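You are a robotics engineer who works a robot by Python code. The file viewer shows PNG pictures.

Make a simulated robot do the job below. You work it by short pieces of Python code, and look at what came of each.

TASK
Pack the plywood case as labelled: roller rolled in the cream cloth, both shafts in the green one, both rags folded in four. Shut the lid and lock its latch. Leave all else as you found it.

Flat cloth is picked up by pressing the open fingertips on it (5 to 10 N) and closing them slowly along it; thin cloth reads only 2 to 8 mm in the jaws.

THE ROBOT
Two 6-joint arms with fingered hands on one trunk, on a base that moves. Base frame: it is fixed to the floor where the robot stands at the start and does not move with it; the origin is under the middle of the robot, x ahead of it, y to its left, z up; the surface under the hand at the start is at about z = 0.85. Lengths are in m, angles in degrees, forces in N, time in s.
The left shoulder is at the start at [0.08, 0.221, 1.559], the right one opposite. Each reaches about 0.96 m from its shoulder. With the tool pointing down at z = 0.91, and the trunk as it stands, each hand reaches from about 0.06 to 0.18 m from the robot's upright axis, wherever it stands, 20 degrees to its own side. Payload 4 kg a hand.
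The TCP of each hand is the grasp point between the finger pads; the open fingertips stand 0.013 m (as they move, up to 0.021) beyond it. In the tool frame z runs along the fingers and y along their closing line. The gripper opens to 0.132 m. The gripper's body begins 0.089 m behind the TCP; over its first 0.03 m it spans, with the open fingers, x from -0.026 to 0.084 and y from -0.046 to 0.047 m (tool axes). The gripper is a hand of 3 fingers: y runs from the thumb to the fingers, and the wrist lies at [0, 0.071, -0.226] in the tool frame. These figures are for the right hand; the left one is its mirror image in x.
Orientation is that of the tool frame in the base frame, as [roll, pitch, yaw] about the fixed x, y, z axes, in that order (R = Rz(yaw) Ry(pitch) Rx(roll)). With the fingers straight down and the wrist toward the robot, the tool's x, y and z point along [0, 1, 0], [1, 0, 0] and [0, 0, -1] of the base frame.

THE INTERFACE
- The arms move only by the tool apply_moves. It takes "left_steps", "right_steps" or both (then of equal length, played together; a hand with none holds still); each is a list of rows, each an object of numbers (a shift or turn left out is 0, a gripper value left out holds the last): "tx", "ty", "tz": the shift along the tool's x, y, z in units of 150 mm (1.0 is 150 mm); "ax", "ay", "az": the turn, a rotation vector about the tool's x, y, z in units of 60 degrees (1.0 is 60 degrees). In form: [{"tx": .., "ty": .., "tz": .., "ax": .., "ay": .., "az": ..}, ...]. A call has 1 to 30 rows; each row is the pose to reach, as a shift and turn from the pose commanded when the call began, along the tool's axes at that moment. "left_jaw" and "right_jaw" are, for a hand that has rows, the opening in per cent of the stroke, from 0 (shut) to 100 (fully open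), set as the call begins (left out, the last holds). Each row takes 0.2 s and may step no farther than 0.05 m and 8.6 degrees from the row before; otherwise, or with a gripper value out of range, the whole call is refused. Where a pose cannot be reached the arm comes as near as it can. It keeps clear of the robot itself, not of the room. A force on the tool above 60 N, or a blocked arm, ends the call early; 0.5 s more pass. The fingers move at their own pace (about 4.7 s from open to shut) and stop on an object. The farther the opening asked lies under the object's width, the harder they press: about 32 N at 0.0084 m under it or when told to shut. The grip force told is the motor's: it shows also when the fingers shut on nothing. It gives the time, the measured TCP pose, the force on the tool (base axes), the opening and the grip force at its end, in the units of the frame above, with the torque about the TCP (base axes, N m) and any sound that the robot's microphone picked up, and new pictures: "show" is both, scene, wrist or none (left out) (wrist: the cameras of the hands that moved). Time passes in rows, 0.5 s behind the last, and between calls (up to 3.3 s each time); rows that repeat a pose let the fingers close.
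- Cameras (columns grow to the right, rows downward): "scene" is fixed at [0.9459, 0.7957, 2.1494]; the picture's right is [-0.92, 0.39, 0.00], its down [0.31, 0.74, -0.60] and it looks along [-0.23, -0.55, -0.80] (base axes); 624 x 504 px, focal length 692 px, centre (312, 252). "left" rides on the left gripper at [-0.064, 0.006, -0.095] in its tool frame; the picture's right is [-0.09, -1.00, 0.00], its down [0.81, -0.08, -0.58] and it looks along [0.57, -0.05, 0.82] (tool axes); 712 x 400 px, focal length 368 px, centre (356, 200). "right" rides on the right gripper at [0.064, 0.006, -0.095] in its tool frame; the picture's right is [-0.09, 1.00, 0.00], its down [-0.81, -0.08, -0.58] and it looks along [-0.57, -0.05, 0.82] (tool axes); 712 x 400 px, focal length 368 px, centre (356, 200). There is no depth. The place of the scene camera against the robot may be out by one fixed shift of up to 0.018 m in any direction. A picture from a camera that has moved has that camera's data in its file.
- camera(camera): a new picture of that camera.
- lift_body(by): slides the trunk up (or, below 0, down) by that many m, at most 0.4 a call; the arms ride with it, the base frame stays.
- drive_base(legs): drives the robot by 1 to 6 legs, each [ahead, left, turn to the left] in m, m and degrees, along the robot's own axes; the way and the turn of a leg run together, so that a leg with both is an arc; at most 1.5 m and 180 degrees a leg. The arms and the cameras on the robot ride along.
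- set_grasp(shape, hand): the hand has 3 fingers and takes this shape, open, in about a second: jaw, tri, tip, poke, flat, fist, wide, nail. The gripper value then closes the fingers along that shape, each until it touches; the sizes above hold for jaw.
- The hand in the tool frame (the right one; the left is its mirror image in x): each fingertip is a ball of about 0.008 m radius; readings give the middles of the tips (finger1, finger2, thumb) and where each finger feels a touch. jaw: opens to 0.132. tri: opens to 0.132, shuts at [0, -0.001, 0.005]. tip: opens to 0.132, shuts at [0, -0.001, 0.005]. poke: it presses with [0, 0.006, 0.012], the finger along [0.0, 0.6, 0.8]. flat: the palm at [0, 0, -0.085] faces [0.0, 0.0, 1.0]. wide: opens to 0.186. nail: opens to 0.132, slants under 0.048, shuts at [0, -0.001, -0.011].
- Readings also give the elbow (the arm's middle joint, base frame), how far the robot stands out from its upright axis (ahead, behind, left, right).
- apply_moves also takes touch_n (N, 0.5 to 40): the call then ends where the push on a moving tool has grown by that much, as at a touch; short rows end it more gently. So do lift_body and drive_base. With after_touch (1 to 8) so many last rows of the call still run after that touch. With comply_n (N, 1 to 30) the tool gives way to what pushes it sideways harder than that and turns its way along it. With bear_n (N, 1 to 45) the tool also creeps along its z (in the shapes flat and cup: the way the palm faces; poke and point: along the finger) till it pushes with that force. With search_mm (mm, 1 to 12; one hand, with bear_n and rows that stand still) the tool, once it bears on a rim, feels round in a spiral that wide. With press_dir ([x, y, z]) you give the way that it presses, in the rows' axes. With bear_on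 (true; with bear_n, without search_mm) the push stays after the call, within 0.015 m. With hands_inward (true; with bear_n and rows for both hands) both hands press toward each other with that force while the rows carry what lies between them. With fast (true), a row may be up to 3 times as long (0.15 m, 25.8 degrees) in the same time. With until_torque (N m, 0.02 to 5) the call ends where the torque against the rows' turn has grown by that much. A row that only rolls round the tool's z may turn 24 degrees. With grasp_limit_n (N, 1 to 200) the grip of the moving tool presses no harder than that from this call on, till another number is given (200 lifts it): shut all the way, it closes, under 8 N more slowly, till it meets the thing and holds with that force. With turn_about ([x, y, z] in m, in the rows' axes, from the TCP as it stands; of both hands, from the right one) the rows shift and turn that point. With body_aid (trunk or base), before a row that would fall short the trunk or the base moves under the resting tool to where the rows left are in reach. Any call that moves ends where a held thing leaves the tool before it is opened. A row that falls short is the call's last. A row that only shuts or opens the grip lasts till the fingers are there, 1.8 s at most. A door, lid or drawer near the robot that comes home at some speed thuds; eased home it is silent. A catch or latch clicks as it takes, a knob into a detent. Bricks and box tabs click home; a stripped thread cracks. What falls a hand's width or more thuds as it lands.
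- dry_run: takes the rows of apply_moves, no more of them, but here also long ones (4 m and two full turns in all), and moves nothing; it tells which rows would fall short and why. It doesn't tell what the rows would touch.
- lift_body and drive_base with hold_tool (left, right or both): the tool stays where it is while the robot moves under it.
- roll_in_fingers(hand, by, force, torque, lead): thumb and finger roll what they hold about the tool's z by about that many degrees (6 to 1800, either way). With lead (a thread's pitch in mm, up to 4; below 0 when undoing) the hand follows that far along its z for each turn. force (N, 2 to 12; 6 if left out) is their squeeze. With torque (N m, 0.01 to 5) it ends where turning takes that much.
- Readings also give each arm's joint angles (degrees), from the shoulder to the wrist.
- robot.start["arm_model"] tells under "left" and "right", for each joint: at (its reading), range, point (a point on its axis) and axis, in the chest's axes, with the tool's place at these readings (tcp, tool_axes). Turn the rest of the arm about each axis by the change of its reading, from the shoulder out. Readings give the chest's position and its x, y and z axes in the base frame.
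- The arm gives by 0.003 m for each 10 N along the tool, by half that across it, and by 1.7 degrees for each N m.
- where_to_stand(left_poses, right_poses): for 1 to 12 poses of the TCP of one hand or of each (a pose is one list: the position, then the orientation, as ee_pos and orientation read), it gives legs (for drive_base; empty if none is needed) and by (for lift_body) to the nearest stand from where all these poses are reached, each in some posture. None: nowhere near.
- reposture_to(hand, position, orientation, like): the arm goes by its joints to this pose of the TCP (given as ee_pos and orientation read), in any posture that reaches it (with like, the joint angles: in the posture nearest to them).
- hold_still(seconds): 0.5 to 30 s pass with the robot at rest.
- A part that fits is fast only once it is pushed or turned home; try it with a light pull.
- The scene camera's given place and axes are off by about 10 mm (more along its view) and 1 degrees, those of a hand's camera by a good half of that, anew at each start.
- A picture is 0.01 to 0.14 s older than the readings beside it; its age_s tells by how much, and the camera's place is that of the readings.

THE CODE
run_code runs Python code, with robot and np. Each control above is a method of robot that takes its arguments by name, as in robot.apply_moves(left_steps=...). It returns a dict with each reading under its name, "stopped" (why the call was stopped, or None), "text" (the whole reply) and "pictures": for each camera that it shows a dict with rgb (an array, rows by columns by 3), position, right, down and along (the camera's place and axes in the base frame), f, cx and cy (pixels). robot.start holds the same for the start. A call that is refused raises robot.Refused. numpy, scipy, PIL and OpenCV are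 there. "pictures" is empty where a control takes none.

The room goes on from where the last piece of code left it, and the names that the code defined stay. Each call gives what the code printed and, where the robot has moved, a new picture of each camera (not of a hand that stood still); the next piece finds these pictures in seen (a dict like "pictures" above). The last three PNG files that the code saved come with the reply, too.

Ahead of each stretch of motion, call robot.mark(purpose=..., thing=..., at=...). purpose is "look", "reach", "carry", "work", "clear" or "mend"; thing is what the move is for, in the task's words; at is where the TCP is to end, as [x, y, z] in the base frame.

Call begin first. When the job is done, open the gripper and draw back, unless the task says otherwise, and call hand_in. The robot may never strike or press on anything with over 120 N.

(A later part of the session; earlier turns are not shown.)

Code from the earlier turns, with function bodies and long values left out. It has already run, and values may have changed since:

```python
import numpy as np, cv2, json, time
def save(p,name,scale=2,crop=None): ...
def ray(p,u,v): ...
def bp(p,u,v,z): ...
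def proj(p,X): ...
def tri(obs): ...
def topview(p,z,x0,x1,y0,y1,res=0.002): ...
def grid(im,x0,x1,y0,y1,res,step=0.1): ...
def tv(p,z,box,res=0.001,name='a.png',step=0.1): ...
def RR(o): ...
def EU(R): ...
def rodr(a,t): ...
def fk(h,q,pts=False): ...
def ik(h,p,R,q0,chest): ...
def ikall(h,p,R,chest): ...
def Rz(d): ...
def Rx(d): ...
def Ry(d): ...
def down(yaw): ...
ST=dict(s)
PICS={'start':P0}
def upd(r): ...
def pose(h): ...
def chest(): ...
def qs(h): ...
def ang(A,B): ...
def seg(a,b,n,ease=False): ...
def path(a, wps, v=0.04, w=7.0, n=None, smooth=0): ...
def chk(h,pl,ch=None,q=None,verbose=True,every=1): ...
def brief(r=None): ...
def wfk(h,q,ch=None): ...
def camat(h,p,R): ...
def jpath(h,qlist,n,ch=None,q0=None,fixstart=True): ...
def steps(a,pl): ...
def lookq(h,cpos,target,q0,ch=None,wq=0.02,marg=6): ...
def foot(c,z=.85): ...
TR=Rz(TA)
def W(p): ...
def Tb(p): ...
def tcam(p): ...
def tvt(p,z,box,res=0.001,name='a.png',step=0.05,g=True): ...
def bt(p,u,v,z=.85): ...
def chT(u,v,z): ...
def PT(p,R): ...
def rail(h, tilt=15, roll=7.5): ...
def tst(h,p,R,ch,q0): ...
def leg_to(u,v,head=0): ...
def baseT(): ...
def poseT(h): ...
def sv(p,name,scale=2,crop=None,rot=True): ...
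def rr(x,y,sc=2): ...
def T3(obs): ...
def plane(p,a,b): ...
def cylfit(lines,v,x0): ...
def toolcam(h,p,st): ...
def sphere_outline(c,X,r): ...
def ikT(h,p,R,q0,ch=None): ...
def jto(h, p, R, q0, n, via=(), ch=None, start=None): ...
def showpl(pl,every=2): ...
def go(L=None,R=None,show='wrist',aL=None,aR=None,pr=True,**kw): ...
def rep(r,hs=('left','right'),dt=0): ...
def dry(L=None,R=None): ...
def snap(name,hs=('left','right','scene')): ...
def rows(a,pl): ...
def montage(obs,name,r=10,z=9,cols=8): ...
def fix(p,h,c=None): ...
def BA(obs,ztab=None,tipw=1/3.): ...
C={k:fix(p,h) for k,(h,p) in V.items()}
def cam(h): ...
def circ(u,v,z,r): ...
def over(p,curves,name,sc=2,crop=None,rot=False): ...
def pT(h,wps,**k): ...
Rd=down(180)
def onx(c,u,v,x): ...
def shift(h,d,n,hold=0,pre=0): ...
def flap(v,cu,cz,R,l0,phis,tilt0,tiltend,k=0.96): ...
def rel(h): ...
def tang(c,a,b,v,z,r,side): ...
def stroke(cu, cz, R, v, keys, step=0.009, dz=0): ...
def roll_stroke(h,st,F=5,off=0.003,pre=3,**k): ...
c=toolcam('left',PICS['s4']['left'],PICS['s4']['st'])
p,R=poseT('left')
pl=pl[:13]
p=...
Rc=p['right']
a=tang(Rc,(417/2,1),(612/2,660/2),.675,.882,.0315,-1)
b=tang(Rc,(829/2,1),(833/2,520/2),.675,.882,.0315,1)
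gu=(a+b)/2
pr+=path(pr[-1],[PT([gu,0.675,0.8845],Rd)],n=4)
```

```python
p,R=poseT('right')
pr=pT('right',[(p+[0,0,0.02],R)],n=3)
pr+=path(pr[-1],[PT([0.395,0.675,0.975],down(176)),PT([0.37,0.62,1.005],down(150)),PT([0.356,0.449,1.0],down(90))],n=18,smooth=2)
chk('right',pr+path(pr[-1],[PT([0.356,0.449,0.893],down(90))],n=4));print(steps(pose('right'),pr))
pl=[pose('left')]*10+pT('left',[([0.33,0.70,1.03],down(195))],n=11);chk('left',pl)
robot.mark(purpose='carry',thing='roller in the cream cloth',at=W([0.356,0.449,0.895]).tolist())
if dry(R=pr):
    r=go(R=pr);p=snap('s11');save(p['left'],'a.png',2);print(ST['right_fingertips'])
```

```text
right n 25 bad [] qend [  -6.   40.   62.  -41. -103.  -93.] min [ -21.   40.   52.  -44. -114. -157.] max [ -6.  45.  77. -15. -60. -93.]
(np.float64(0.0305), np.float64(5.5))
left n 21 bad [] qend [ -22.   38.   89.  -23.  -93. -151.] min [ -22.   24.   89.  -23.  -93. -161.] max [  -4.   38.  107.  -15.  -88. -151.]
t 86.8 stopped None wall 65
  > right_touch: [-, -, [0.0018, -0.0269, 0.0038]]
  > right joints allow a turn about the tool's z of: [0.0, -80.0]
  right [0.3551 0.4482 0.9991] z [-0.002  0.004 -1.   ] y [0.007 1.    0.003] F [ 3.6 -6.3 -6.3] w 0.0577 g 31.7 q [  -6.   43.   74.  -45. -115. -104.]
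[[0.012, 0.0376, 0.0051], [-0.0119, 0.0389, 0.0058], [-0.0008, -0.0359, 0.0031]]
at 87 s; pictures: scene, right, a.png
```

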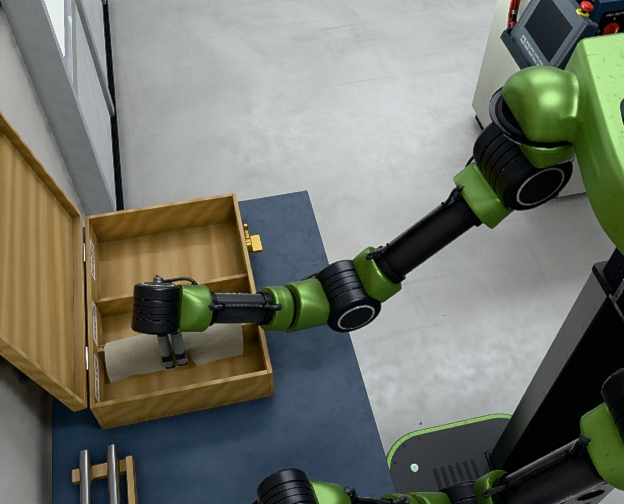

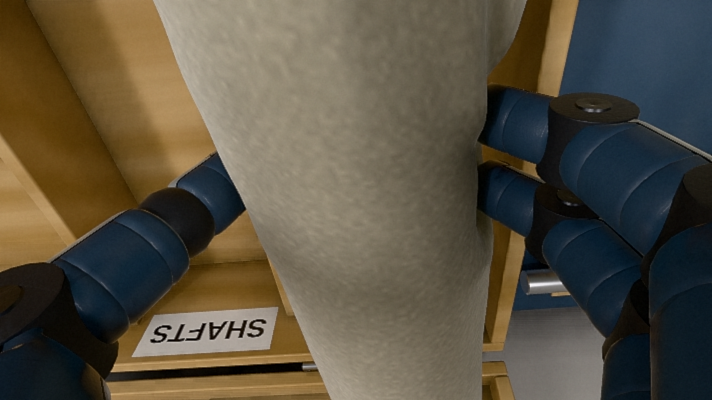

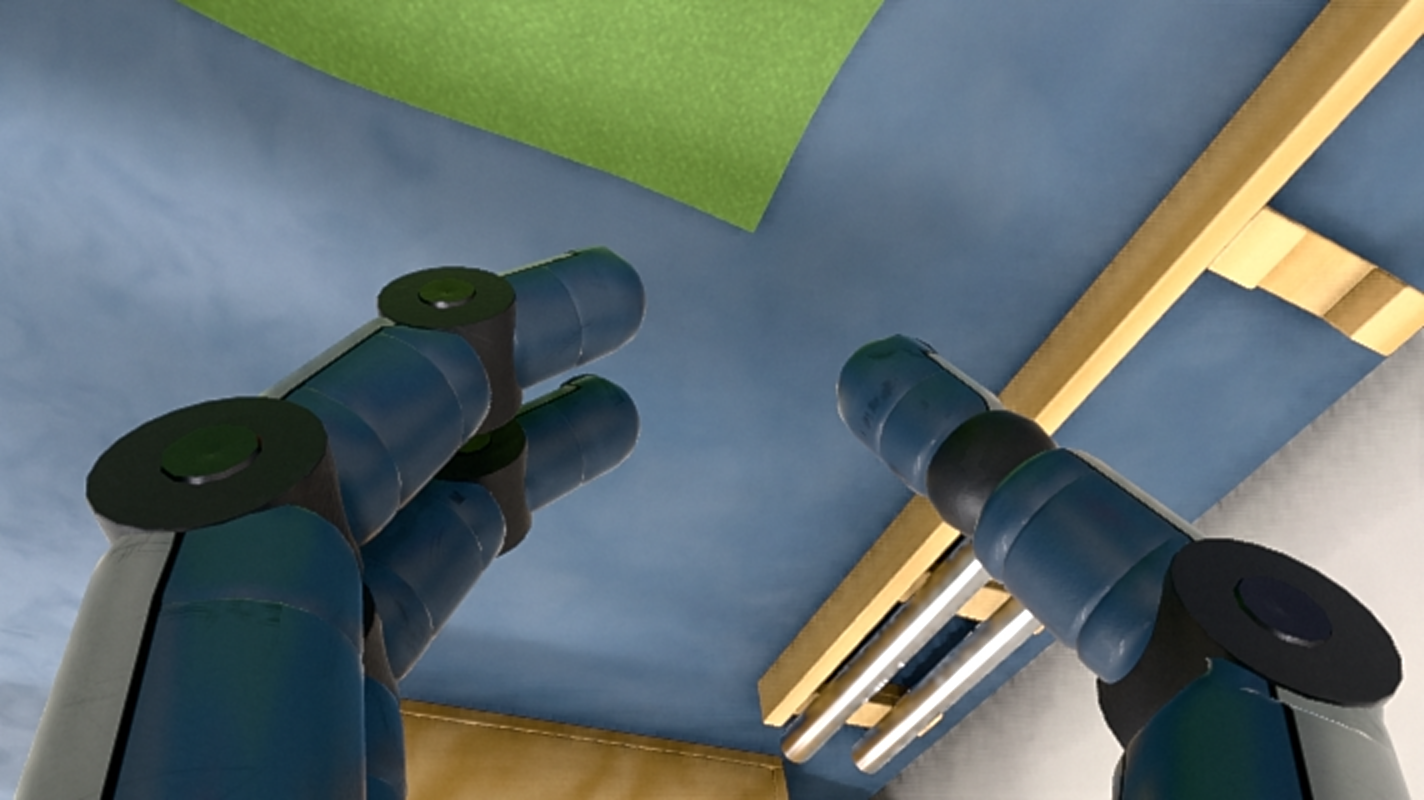

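```python
Rc=p['right']
print('wall outer',bt(Rc,578,2,.949),bt(Rc,505,340,.949),'wall inner',bt(Rc,553,2,.949),bt(Rc,492,340,.949),'div',bt(Rc,286,312,.921),bt(Rc,294,312,.921))
tvt(p['scene'],.997,(0.15,0.56,0.3,0.6),0.0005,'a.png',0.05)
box=lambda u0,u1,v0,v1,z:W([[u0,v0,z],[u1,v0,z],[u1,v1,z],[u0,v1,z],[u0,v0,z]])
def dense(c,n=30): return np.vstack([np.linspace(c[i],c[i+1],n) for i in range(len(c)-1)])
over(Rc,[W(np.linspace([0.27,v,z],[0.516,v,z],30)) for v,z in((.512,.949),(.522,.949),(.389,.921),(.381,.921))],'b.png')
```

```text
wall outer [0.3277 0.5235 0.949 ] [0.5158 0.5232 0.949 ] wall inner [0.3269 0.5153 0.949 ] [0.515  0.5152 0.949 ] div [0.5101 0.3809 0.921 ] [0.5107 0.3865 0.921 ]
at 87 s; pictures: a.png, b.png
```

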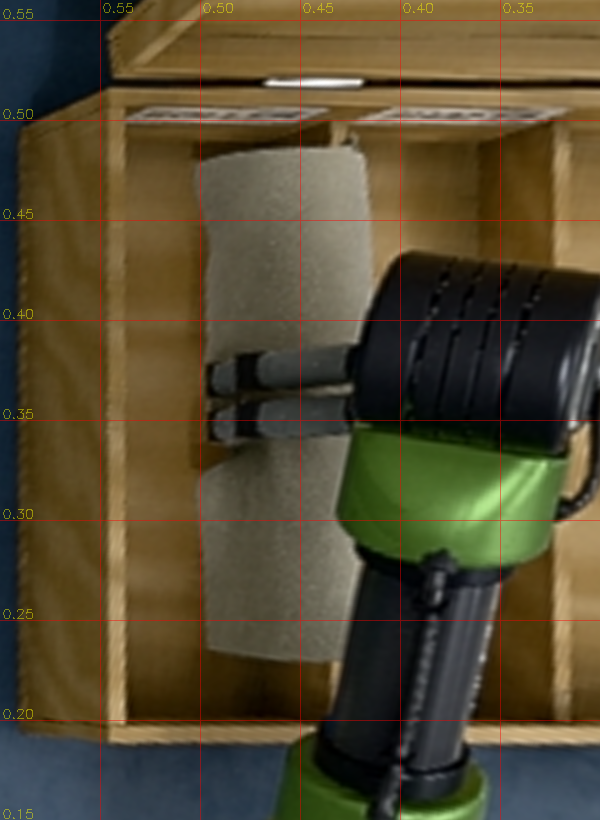

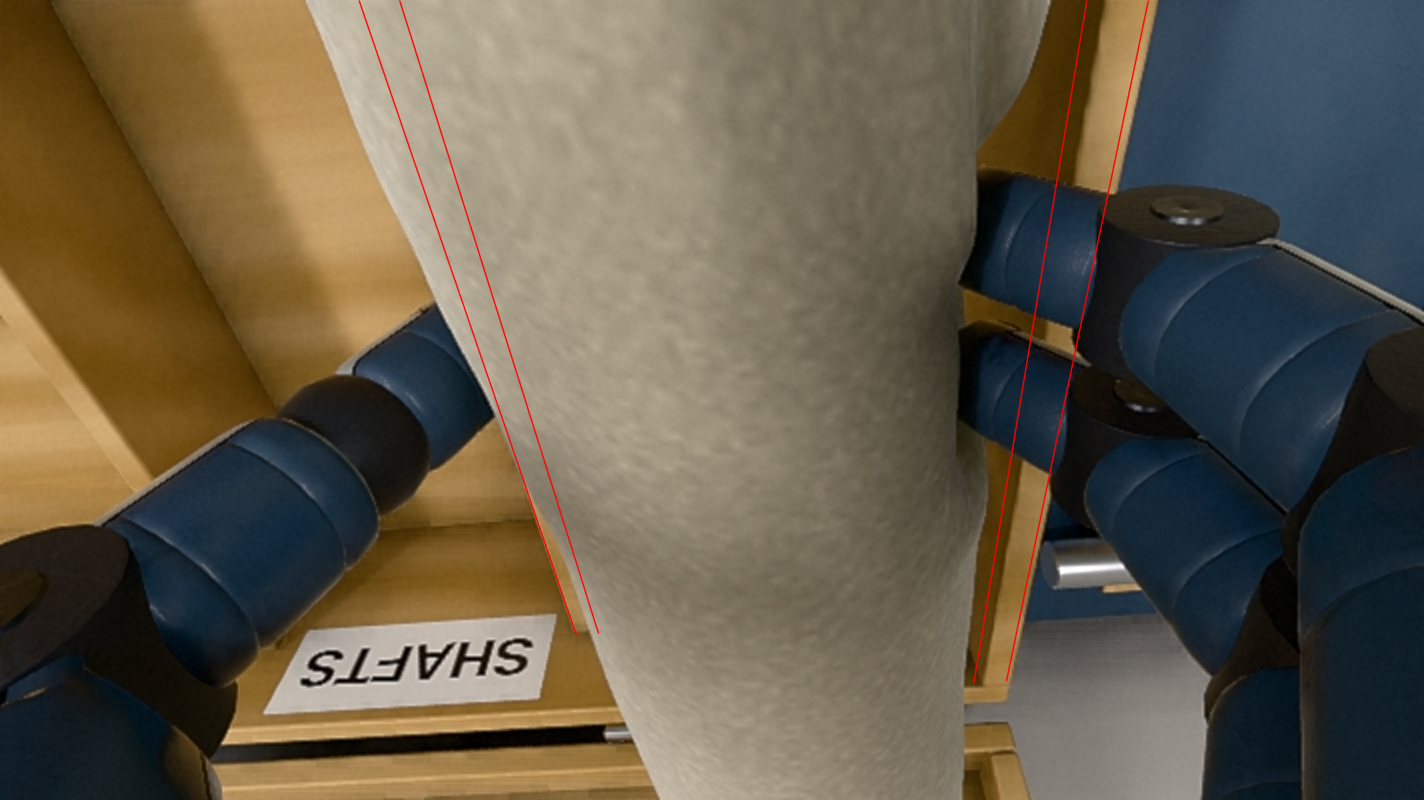

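```python
R9=down(90)
pr=pT('right',[([0.355,0.451,0.915],R9)],n=6);pr+=path(pr[-1],[PT([0.355,0.451,0.893],R9)],n=4)
if dry(R=pr): r=go(R=pr,show='both');print(ST['right_fingertips'])
```

```text
t 92.8 stopped None wall 46
  > right_touch: [[0.011, 0.0647, -0.0457], [-0.0124, 0.0307, 0.0053], [0.0005, -0.0274, 0.0046]]
  > right joints allow a turn about the tool's z of: [20.0, -80.0]
  right [0.3556 0.4501 0.8932] z [ 0.003  0.    -1.   ] y [-0.002  1.     0.   ] F [  1.9 -12.2  -3.7] w 0.0573 g 31.9 q [  -7.   39.   64.  -41. -104.  -93.]
[[0.012, 0.0376, 0.0051], [-0.0126, 0.0386, 0.006], [-0.0008, -0.0359, 0.0031]]
at 93 s; pictures: scene, right
```

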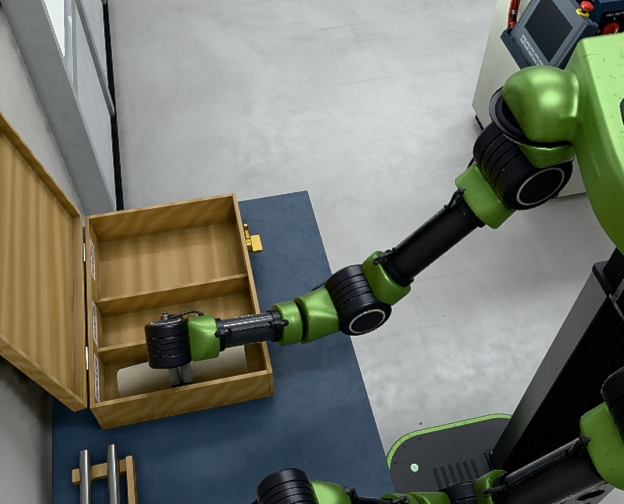

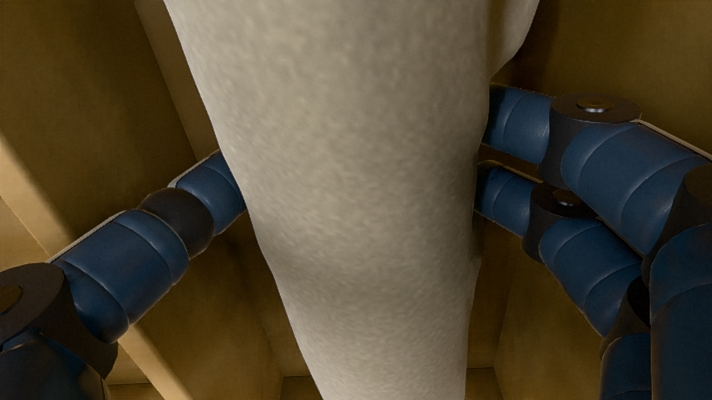

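```python
p,R=poseT('right')
a=p+[0,-0.002,-0.001]
pr=[PT(a,R)]*4
pr+=path(pr[-1],[PT(a+[0,0,0.012],R)],n=3)
pr+=path(pr[-1],[PT(a+[0,0,0.085],R)],n=4)
robot.mark(purpose='clear',thing='roller in the cream cloth',at=pr[-1][0].tolist())
if dry(R=pr):
    r=go(R=pr,right_jaw=51,show='both');print(ST['right_fingertips'])
    p=snap('s12');sv(p['right'],'a.png',2)
```

```text
t 95.7 stopped None wall 21
  > right joints allow a turn about the tool's z of: [0.0, -80.0]
  right [0.3555 0.4494 0.9788] z [ 0.004 -0.003 -1.   ] y [-0.003  1.    -0.003] F [ 1.5  3.  -1.8] w 0.0657 g 0.0 q [  -7.   42.   73.  -44. -113. -102.]
[[0.0131, 0.0415, 0.0053], [-0.0124, 0.0412, 0.0059], [-0.0011, -0.0422, 0.0041]]
at 96 s; pictures: scene, right, a.png
```

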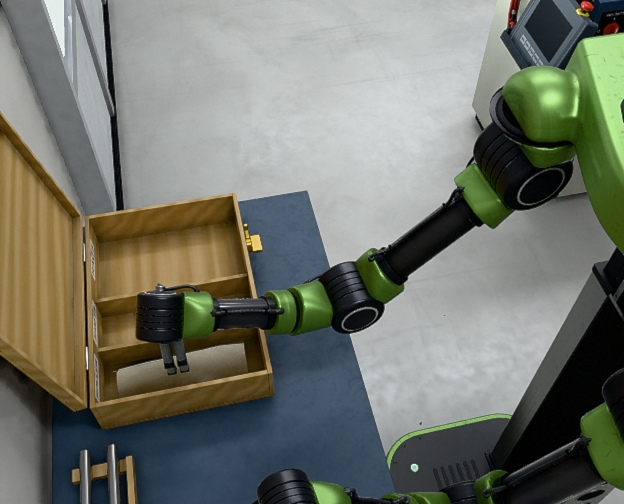

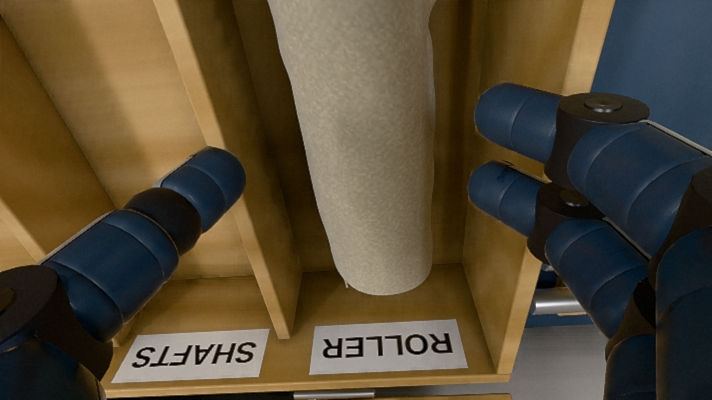

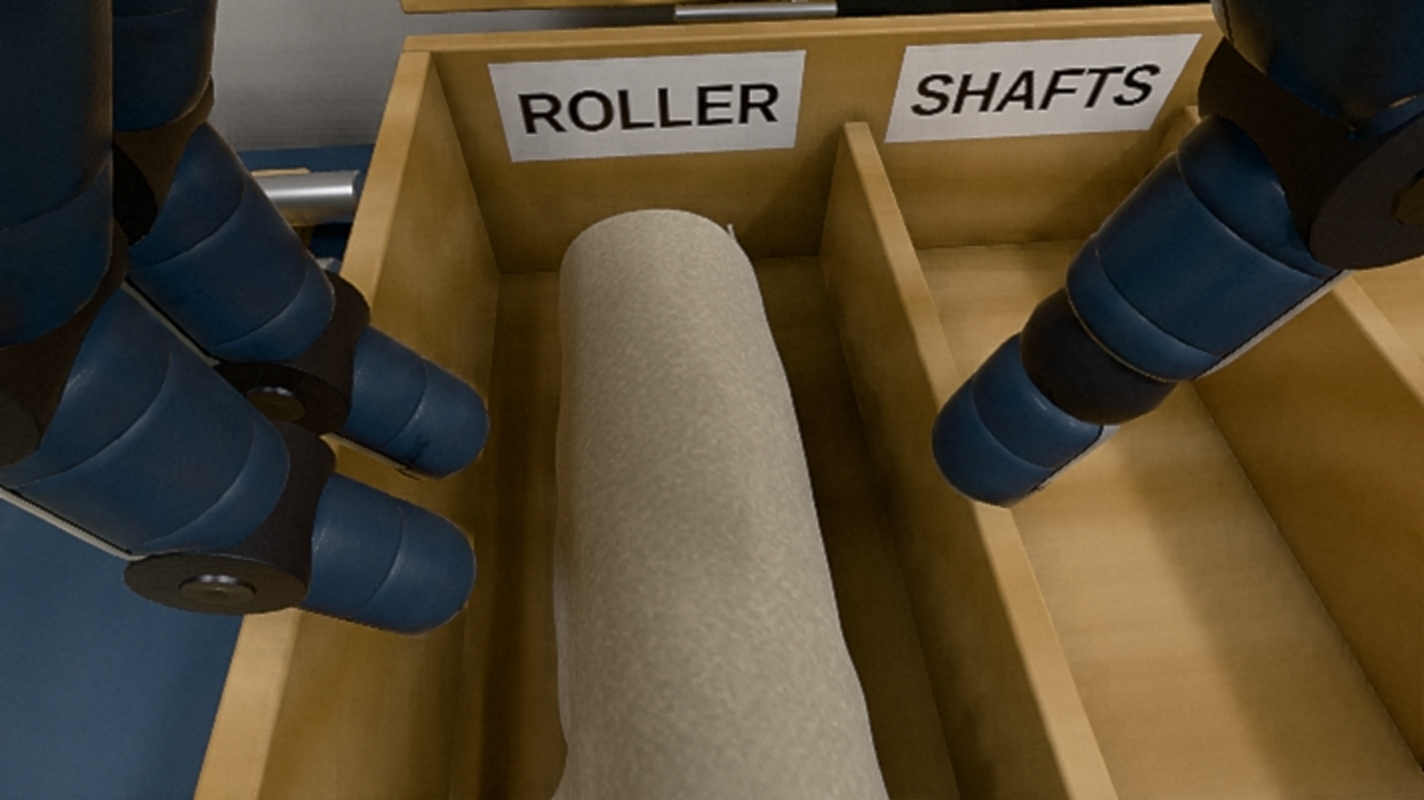

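```python
L8=PICS['s8']['left'];L9=PICS['s9']['left'];R10=PICS['s10']['right']
# silhouettes of the near and far shaft in several close views
near=[(L9,(320,2),(314,240)),(L9,(366,2),(345,240)),(R10,(23,2),(126,184)),(R10,(92,2),(163,157)),(C['L3'],(306,318),(305,398)),(C['L3'],(328,316),(323,398)),(C['R2'],rr(840,495),rr(1170,491)),(C['R2'],rr(840,528),rr(1170,522))]
x,e=cylfit(near,0.67,[.508,.87,.0095]);print('near',x,e)
far=[(L9,(391,2),(366,215)),(L9,(433,2),(391,215)),(C['L3'],(357,298),(344,398)),(C['L3'],(378,300),(360,398)),(C['R2'],rr(832,434),rr(1135,428)),(C['R2'],rr(832,464),rr(1135,458))]
x,e=cylfit(far,0.67,[.558,.87,.0095]);print('far',x,e)
ln=lambda u,z,v0=.62,v1=.76:W(np.linspace([u,v0,z],[u,v1,z],20))
for i,c in enumerate((L9,R10,L8)):
    over(c,[ln(.482,.876),ln(.469,.876),ln(.469,.85)]+[circ(u,v,.87,.0097) for u in(.508,.5585) for v in(.6625,)],'abc'[i]+'.png',4,[(220,0,460,280),(0,0,300,300),(180,0,460,200)][i])
for bu in(-.329,-.30,-.26,-.22):
  for cz in(1.35,1.25):
    print(bu,cz,[(t,)+tst('right',[0.508,0.6625,0.88],Ry(t)@down(180),chT(bu,.70,cz),[-15,50,0,40,-10,-50,-160])[:2] for t in(0,12,20)])
```

```text
near [0.5079 0.8692 0.0098] [-0.001   0.0016 -0.0015  0.0013 -0.0004  0.0011 -0.0012  0.0001]
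far [0.5553 0.8736 0.0097] [-0.0003  0.0011 -0.0008  0.0007 -0.0018  0.001 ]
-0.329 1.35 [(0, [-15, 64, 12, -17, -34, -155], np.float64(19.2)), (12, [-14, 65, 12, -10, -39, -160], np.float64(44.6)), (20, [-14, 66, 12, -7, -43, -162], np.float64(62.1))]
-0.329 1.25 [(0, [-15, 72, 12, -13, -46, -159], np.float64(1.1)), (12, [-14, 73, 12, -8, -51, -162], np.float64(28.1)), (20, [-13, 73, 12, -6, -54, -164], np.float64(46.4))]
-0.3 1.35 [(0, [-16, 64, 12, -16, -38, -155], np.float64(1.2)), (12, [-15, 65, 12, -10, -44, -160], np.float64(27.1)), (20, [-14, 66, 12, -7, -47, -162], np.float64(45.0))]
-0.3 1.25 [(0, [-16, 57, 43, -11, -62, -162], np.float64(0.0)), (12, [-15, 73, 12, -8, -56, -162], np.float64(11.1)), (20, [-14, 73, 12, -6, -59, -164], np.float64(29.6))]
-0.26 1.35 [(0, [-17, 46, 48, -13, -56, -160], np.float64(0.0)), (12, [-15, 65, 12, -9, -50, -160], np.float64(3.9)), (20, [-15, 65, 12, -6, -53, -162], np.float64(22.0))]
-0.26 1.25 [(0, [-17, 48, 61, -11, -71, -163], np.float64(0.0)), (12, [-15, 60, 39, -8, -72, -164], np.float64(0.0)), (20, [-15, 73, 12, -6, -65, -164], np.float64(6.8))]
-0.22 1.35 [(0, [-18, 38, 63, -13, -63, -160], np.float64(0.0)), (12, [-16, 48, 45, -8, -67, -162], np.float64(0.0)), (20, [-16, 63, 16, -6, -60, -162], np.float64(0.0))]
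-0.22 1.25 [(0, [-18, 41, 73, -12, -77, -164], np.float64(0.0)), (12, [-16, 50, 58, -8, -82, -164], np.float64(0.0)), (20, [-16, 58, 43, -5, -82, -165], np.float64(0.0))]
at 96 s; pictures: a.png, b.png, c.png
```

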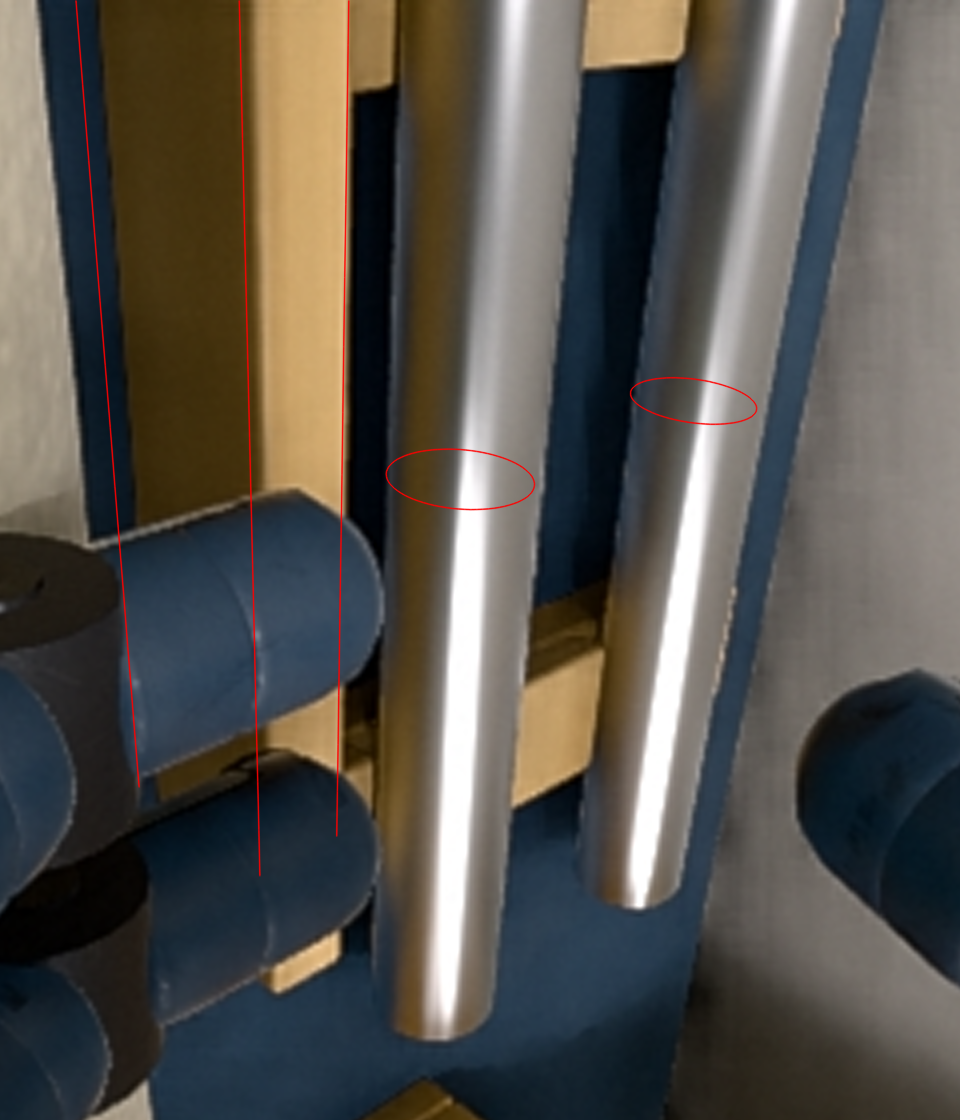

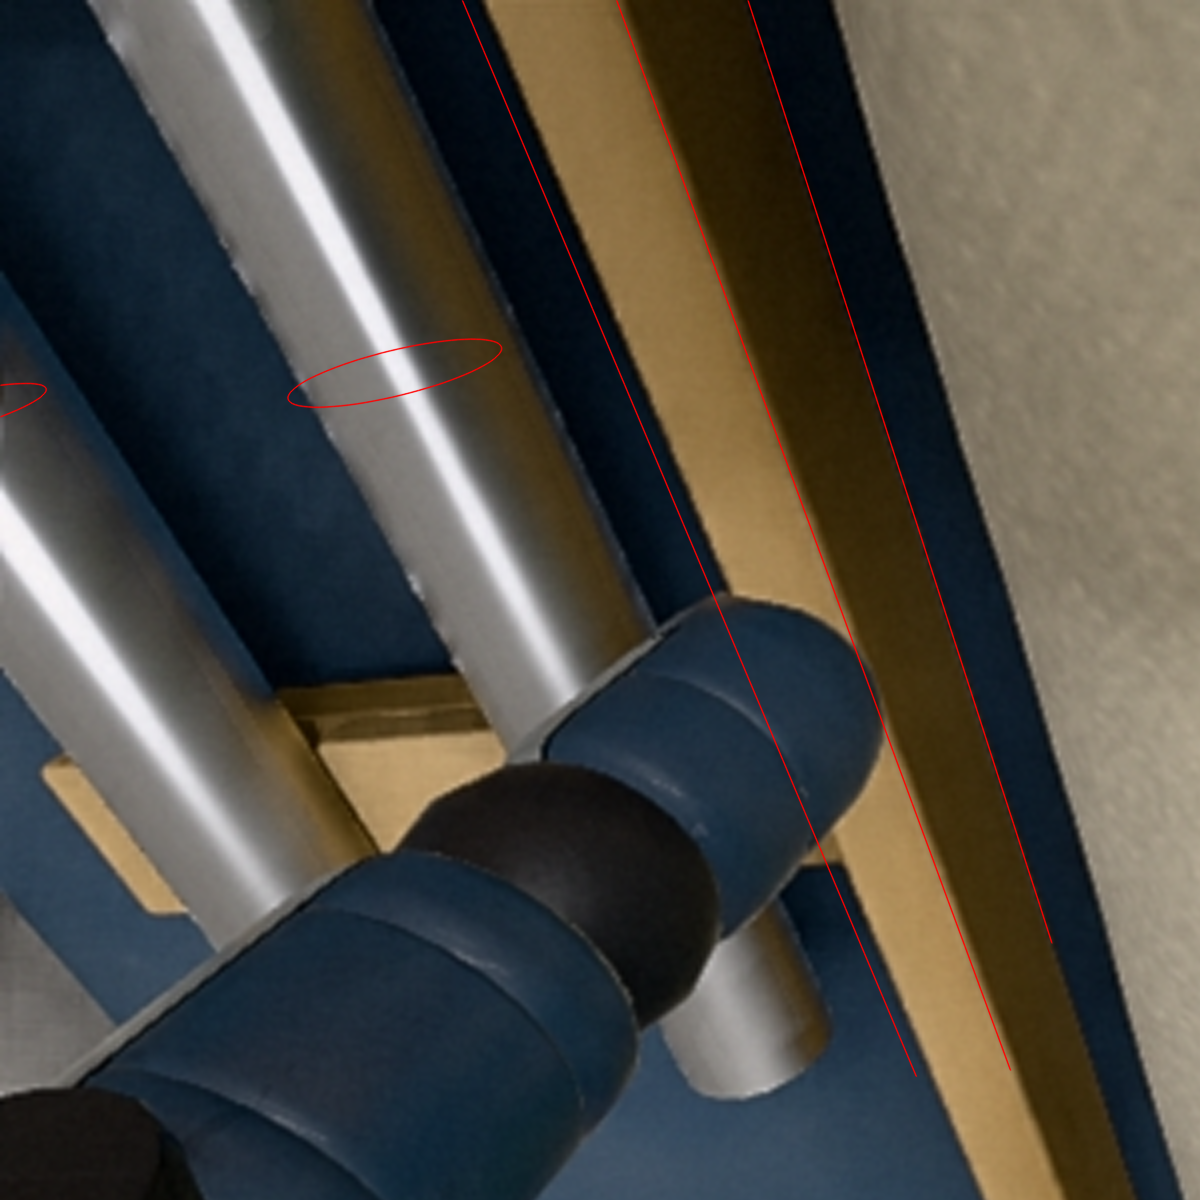

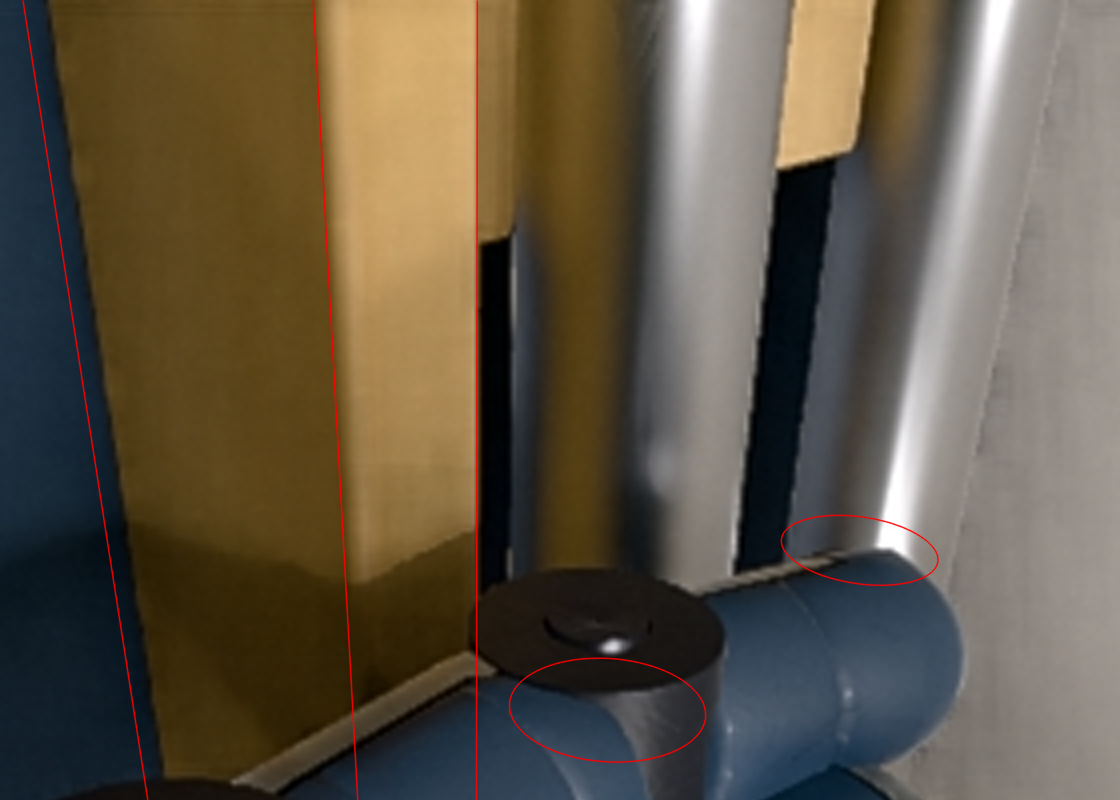

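```python
for cp in([-0.10,1.08,1.04],[-0.12,1.12,1.04],[-0.08,1.02,1.06]):
    q=lookq('left',W(cp),W([0.02,0.75,0.3]),qs('left'),wq=0.05,marg=4)
    p,R=wfk('left',q);c=camat('left',p,R)
    print(np.round(q),Tb(p),'z',R[:,2]@TR,'y',R[:,1]@TR,'cam',Tb(c['position']),[proj(c,W(x)).round().tolist() for x in([0,.35,0],[0.1,.7,0],[0.1,1.4,0],[0,.7,.3],[0.05,1.1,.3])])
```

```text
[  25.  -14.    0.  141.  -23. -111. -168.] [-0.0825  1.0265  0.9234] z [-0.371  -0.1055 -0.9226] y [-0.5342 -0.7884  0.3051] cam [-0.0991  1.0706  1.028 ] [[275.0, 207.0], [380.0, 194.0], [648.0, 79.0], [329.0, 195.0], [521.0, 138.0]]
[  34.  -13.    0.  138.  -20. -111. -168.] [-0.0976  1.0492  0.9094] z [-0.3712 -0.1994 -0.9068] y [-0.4187 -0.8358  0.3552] cam [-0.1179  1.0958  1.0122] [[273.0, 189.0], [378.0, 192.0], [663.0, 116.0], [325.0, 190.0], [522.0, 161.0]]
[   9.  -14.    0.  143.  -29. -111. -165.] [-0.0561  0.9859  0.9333] z [-0.3583  0.0352 -0.9329] y [-0.6683 -0.7074  0.2301] cam [-0.0678  1.0235  1.0411] [[276.0, 232.0], [378.0, 198.0], [614.0, 38.0], [331.0, 203.0], [509.0, 109.0]]
at 96 s; pictures: none, as the robot has not moved
```

```python
q=lookq('left',W([-0.11,1.09,1.05]),W([0.04,0.72,0.35]),qs('left'),wq=0.05,marg=6)
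pq,Rq=wfk('left',q)
pl=jto('left',Tb(pq),TR.T@Rq,q,16)
pr=pT('right',[([0.36,0.50,1.0],down(115)),([0.375,0.61,0.99],down(165)),([0.385,0.635,0.965],Ry(5)@down(180))],n=16,smooth=2)
showpl(pl,3);chk('right',pr);print(steps(pose('left'),pl),steps(pose('right'),pr))
robot.mark(purpose='look',thing='floor under the bench, to stand nearer the shafts',at=pl[-1][0].tolist())
if dry(pl,pr):
    r=go(pl,pr,right_jaw=22);p=snap('s13')
    over(p['left'],[W(np.linspace([u,0.3,0],[u,1.3,0],30)) for u in(0,.1,.2)],'a.png')
```

```text
[0.2809 0.9014 0.9873] z [ 0.06  0.   -1.  ] y [-0.93 -0.37 -0.06] maxu 0.358 minz 0.969
[0.216  0.9548 0.9571] z [-0.03  0.01 -1.  ] y [-0.88 -0.48  0.02] maxu 0.288 minz 0.943
[0.144  0.9939 0.9343] z [-0.11 -0.01 -0.99] y [-0.82 -0.57  0.1 ] maxu 0.209 minz 0.913
[0.0682 1.0179 0.9192] z [-0.19 -0.04 -0.98] y [-0.74 -0.65  0.18] maxu 0.126 minz 0.892
[-0.0081  1.0267  0.9118] z [-0.27 -0.1  -0.96] y [-0.64 -0.73  0.25] maxu 0.041 minz 0.879
[-0.0816  1.0208  0.9123] z [-0.33 -0.17 -0.93] y [-0.53 -0.78  0.33] maxu -0.042 minz 0.873
[-0.0816  1.0208  0.9123] z [-0.33 -0.17 -0.93] y [-0.53 -0.78  0.33] maxu -0.042 minz 0.873
right n 16 bad [] qend [ -17.   43.   69.  -10.  -79. -163.] min [ -17.   40.   69.  -43. -110. -163.] max [  -8.   43.   80.  -10.  -79. -105.]
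(np.float64(0.0307), np.float64(2.73)) (np.float64(0.0131), np.float64(5.66))
t 99.5 stopped None wall 7
  > left joints allow a turn about the tool's z of: [0.0, -20.0]
  > right joints allow a turn about the tool's z of: [90.0, 0.0]
  left [-0.0819  1.0206  0.9134] z [-0.325 -0.166 -0.931] y [-0.534 -0.78   0.326] F [ 0.1 -0.2  1. ] w 0.0301 g 0.1 q [  28.  -16.  142.  -17. -109. -166.]
  right [0.3846 0.6361 0.9651] z [-0.085  0.004 -0.996] y [-0.996  0.001  0.085] F [ 1.8  3.3 -1.5] w 0.0282 g 0.0 q [ -18.   42.   71.  -10.  -79. -163.]
at 100 s; pictures: scene, right, left, a.png
```

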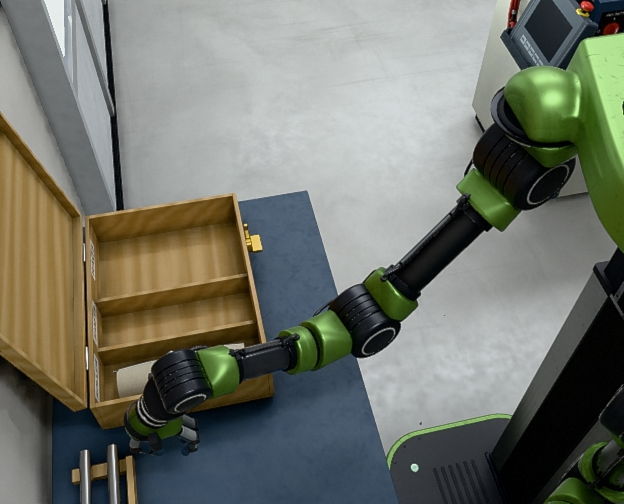

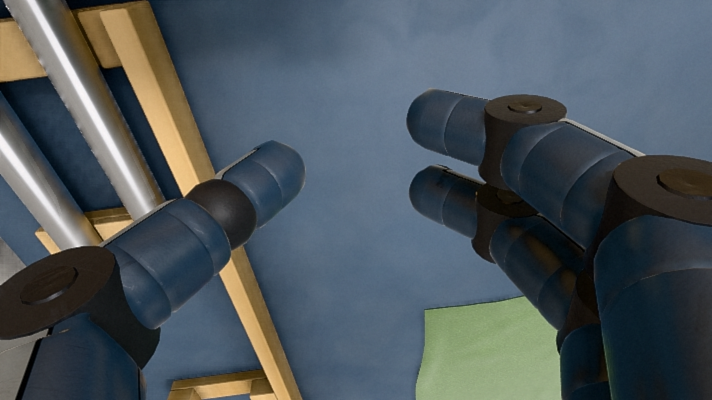

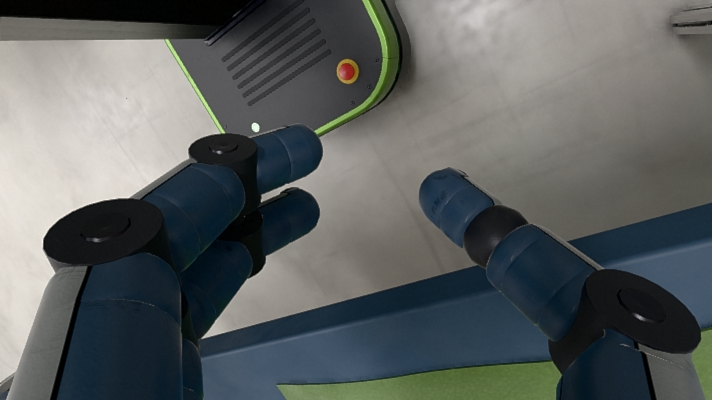

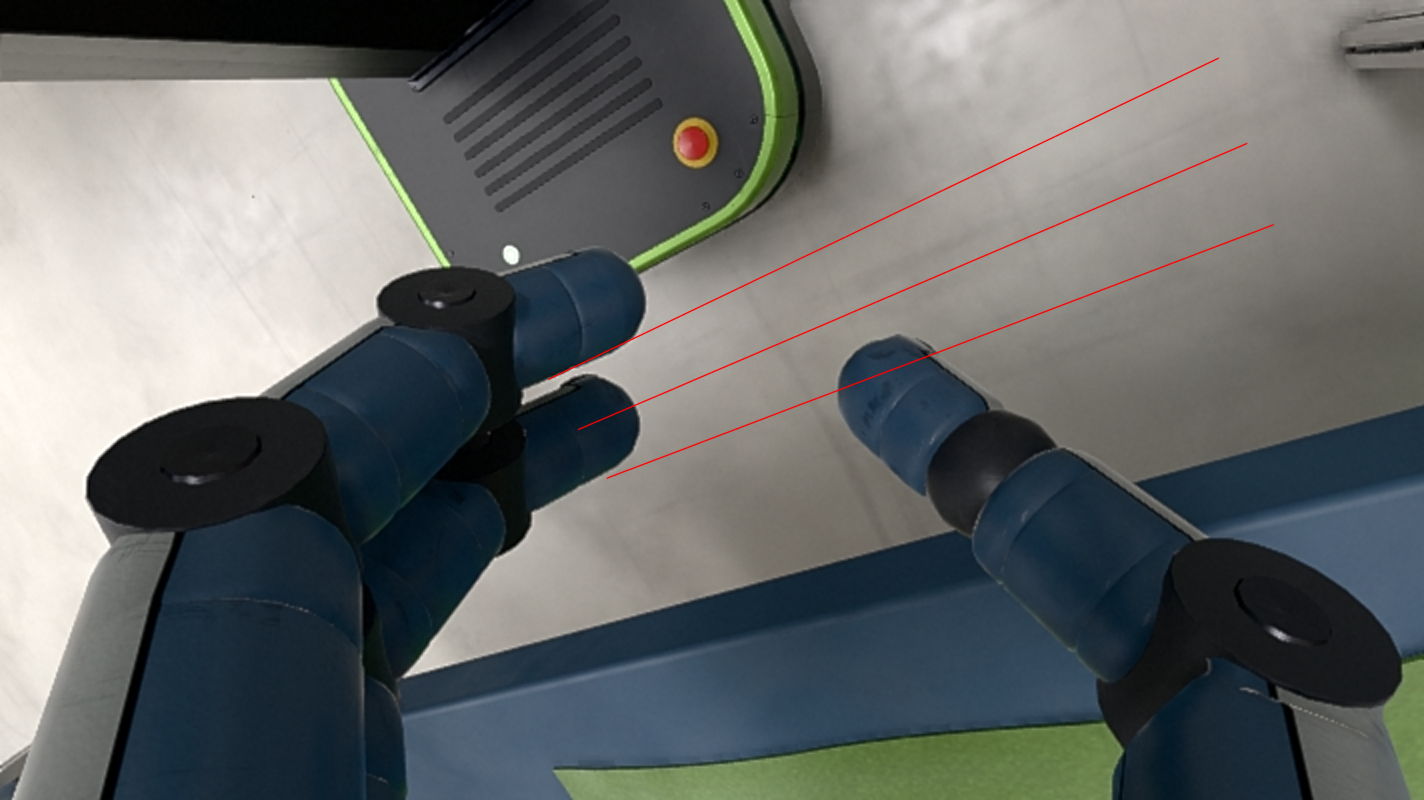

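```python
print('thing on floor',bt(p['left'],675,22,0))
robot.mark(purpose='reach',thing='near shaft',at=W([0.508,0.6625,0.875]).tolist())
r=upd(robot.drive_base(legs=[leg_to(-0.215,0.69)]));rep(r);print(baseT())
Rs=Ry(14)@down(180)
pr=pT('right',[([0.508,0.6635,0.900],Rs)],n=6);chk('right',pr+path(pr[-1],[PT([0.508,0.6635,0.875],Rs)],n=2))
pl=jto('left',[0.26,0.86,0.99],down(190),qs('left'),14)
pr=[pose('right')]*8+pr
print(steps(pose('left'),pl))
if dry(pl,pr):
    r=go(pl,pr,right_jaw=20);p=snap('s14');print(ST['right_fingertips'])
    over(p['right'],[circ(u,v,.87,.0098) for u in(.5075,.5575) for v in(.6625,.758)]+[ln(.481,.876)],'a.png')
```

```text
thing on floor [0.0465 1.408  0.    ]
t 101.7 stopped None wall 0
  left [0.0332 1.0391 0.9133] z [-0.325 -0.166 -0.931] y [-0.534 -0.78   0.326] F [ 0.2 -0.6  0.1] w 0.0301 g 0.0 q [  29.  -16.  142.  -17. -109. -166.]
  right [0.4995 0.6542 0.9654] z [-0.087  0.002 -0.996] y [-0.996  0.003  0.087] F [ 2.5  3.8 -1.5] w 0.0282 g 0.0 q [ -18.   42.   70.  -10.  -79. -163.]
[-0.2162  0.6848  0.3   ]
right n 8 bad [] qend [ -17.   52.   37.   -8.  -65. -161.] min [ -17.   44.   37.  -10.  -78. -163.] max [ -17.   52.   65.   -8.  -65. -161.]
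(np.float64(0.0258), np.float64(3.49))
t 105.1 stopped None wall 7
  > left joints allow a turn about the tool's z of: [0.0, -40.0]
  > right joints allow a turn about the tool's z of: [40.0, -10.0]
  left [0.2604 0.8599 0.9902] z [-0.002  0.003 -1.   ] y [-0.985 -0.175  0.002] F [ 0.2 -0.1 -0.4] w 0.0301 g 0.0 q [ -11.    7.  133.  -14. -101. -166.]
  right [0.5088 0.6638 0.8994] z [-0.239 -0.001 -0.971] y [-0.971  0.002  0.239] F [ 3.   3.6 -1.2] w 0.0264 g 0.0 q [ -17.   50.   46.   -8.  -71. -162.]
[[0.0119, 0.0221, 0.0048], [-0.0118, 0.0205, 0.0045], [-0.0005, -0.0215, 0.0043]]
at 105 s; pictures: scene, right, left, a.png
```

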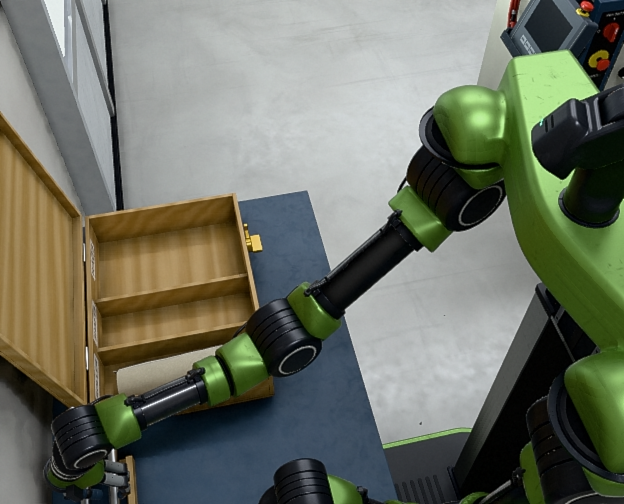

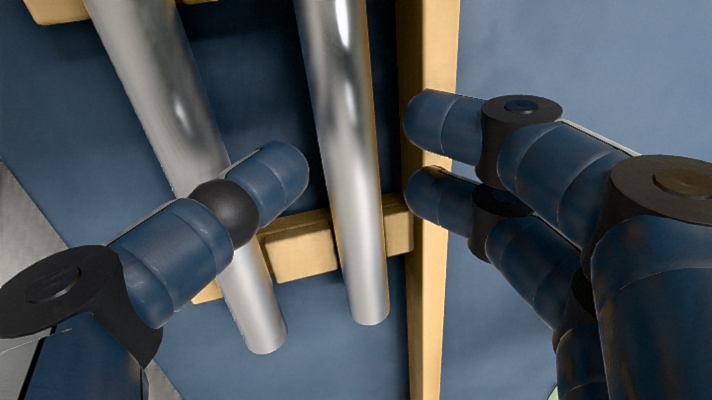

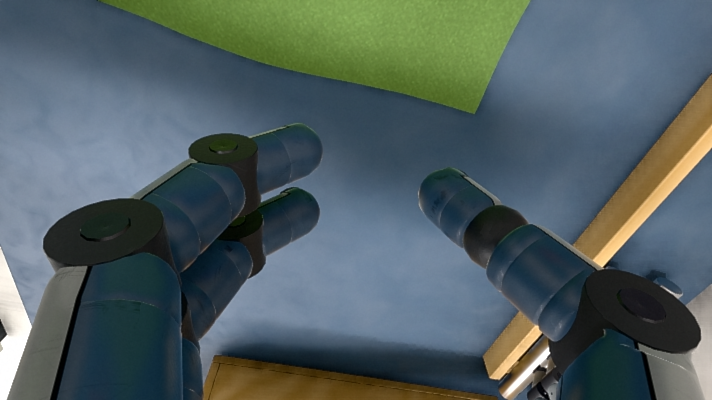

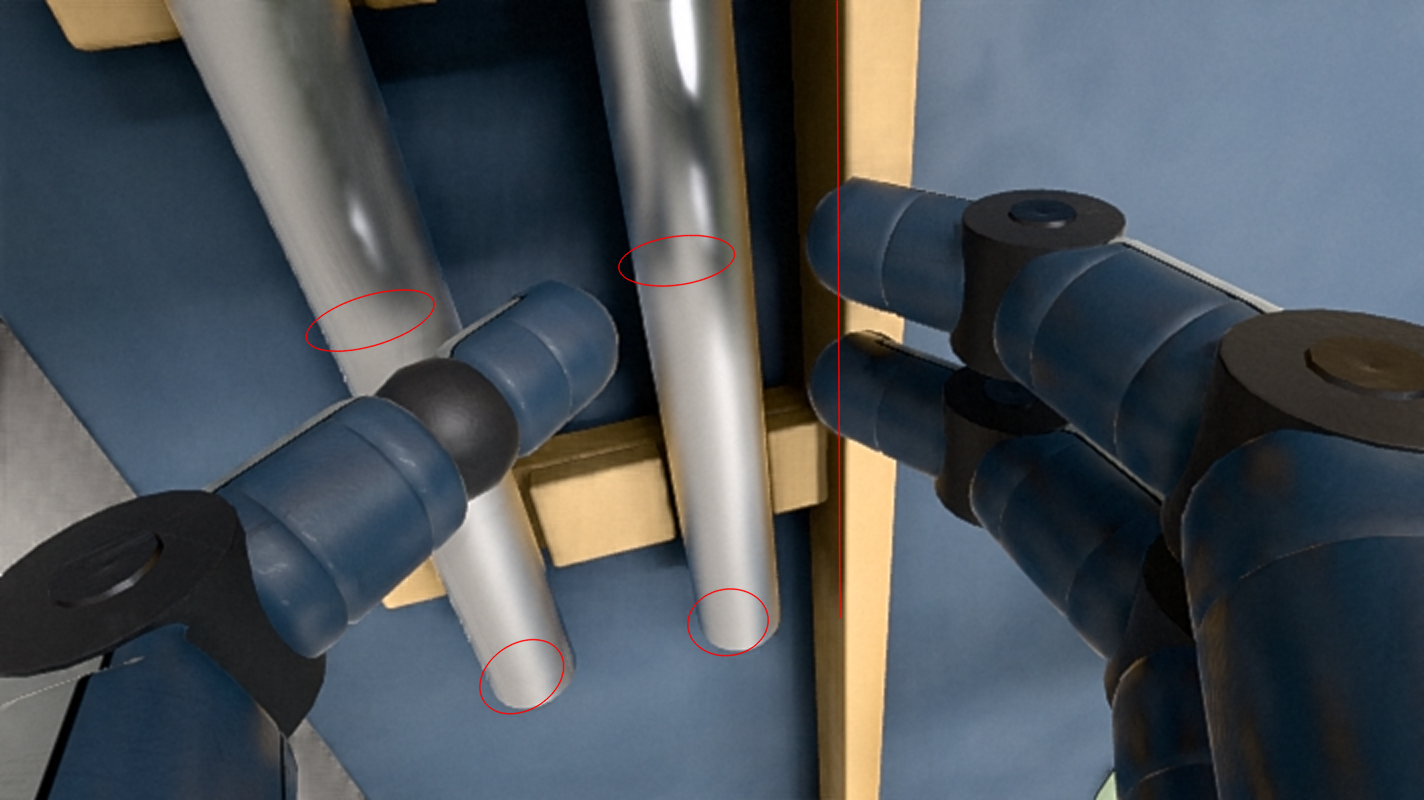

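```python
pr=pT('right',[([0.5075,0.6635,0.886],Rs)],n=3);pr+=path(pr[-1],[PT([0.5075,0.6635,0.874],Rs)],n=4)
r=go(R=pr,right_jaw=17.5,touch_n=5,show=None);print(ST['right_fingertips'])
save(cam('right'),'a.png',2)
```

```text
t 107.3 stopped stopped in row 7 (right hand): the force on the tool changed by as much as was asked; the commanded pose now lies on the row's line, as far along as the tool got wall 4
  > right_touch: [[0.0123, 0.0266, 0.0092], [-0.0114, 0.0274, 0.0085], [-0.0005, -0.04, -0.0091]]
  > right joints allow a turn about the tool's z of: [30.0, -10.0]
  > stopped in row 7 (right hand): the force on the tool changed by as much as was asked; the commanded pose now lies on the row's line, as far along as the tool got
  right [0.5083 0.6632 0.8775] z [-0.245  0.    -0.969] y [-0.969  0.002  0.245] F [0.4 0.6 1.1] w 0.0226 g 0.1 q [ -17.   51.   42.   -8.  -68. -161.]
[[0.0125, 0.0188, 0.0051], [-0.0121, 0.0189, 0.0051], [0.0002, -0.0198, 0.0023]]
at 107 s; pictures: scene, right, a.png
```

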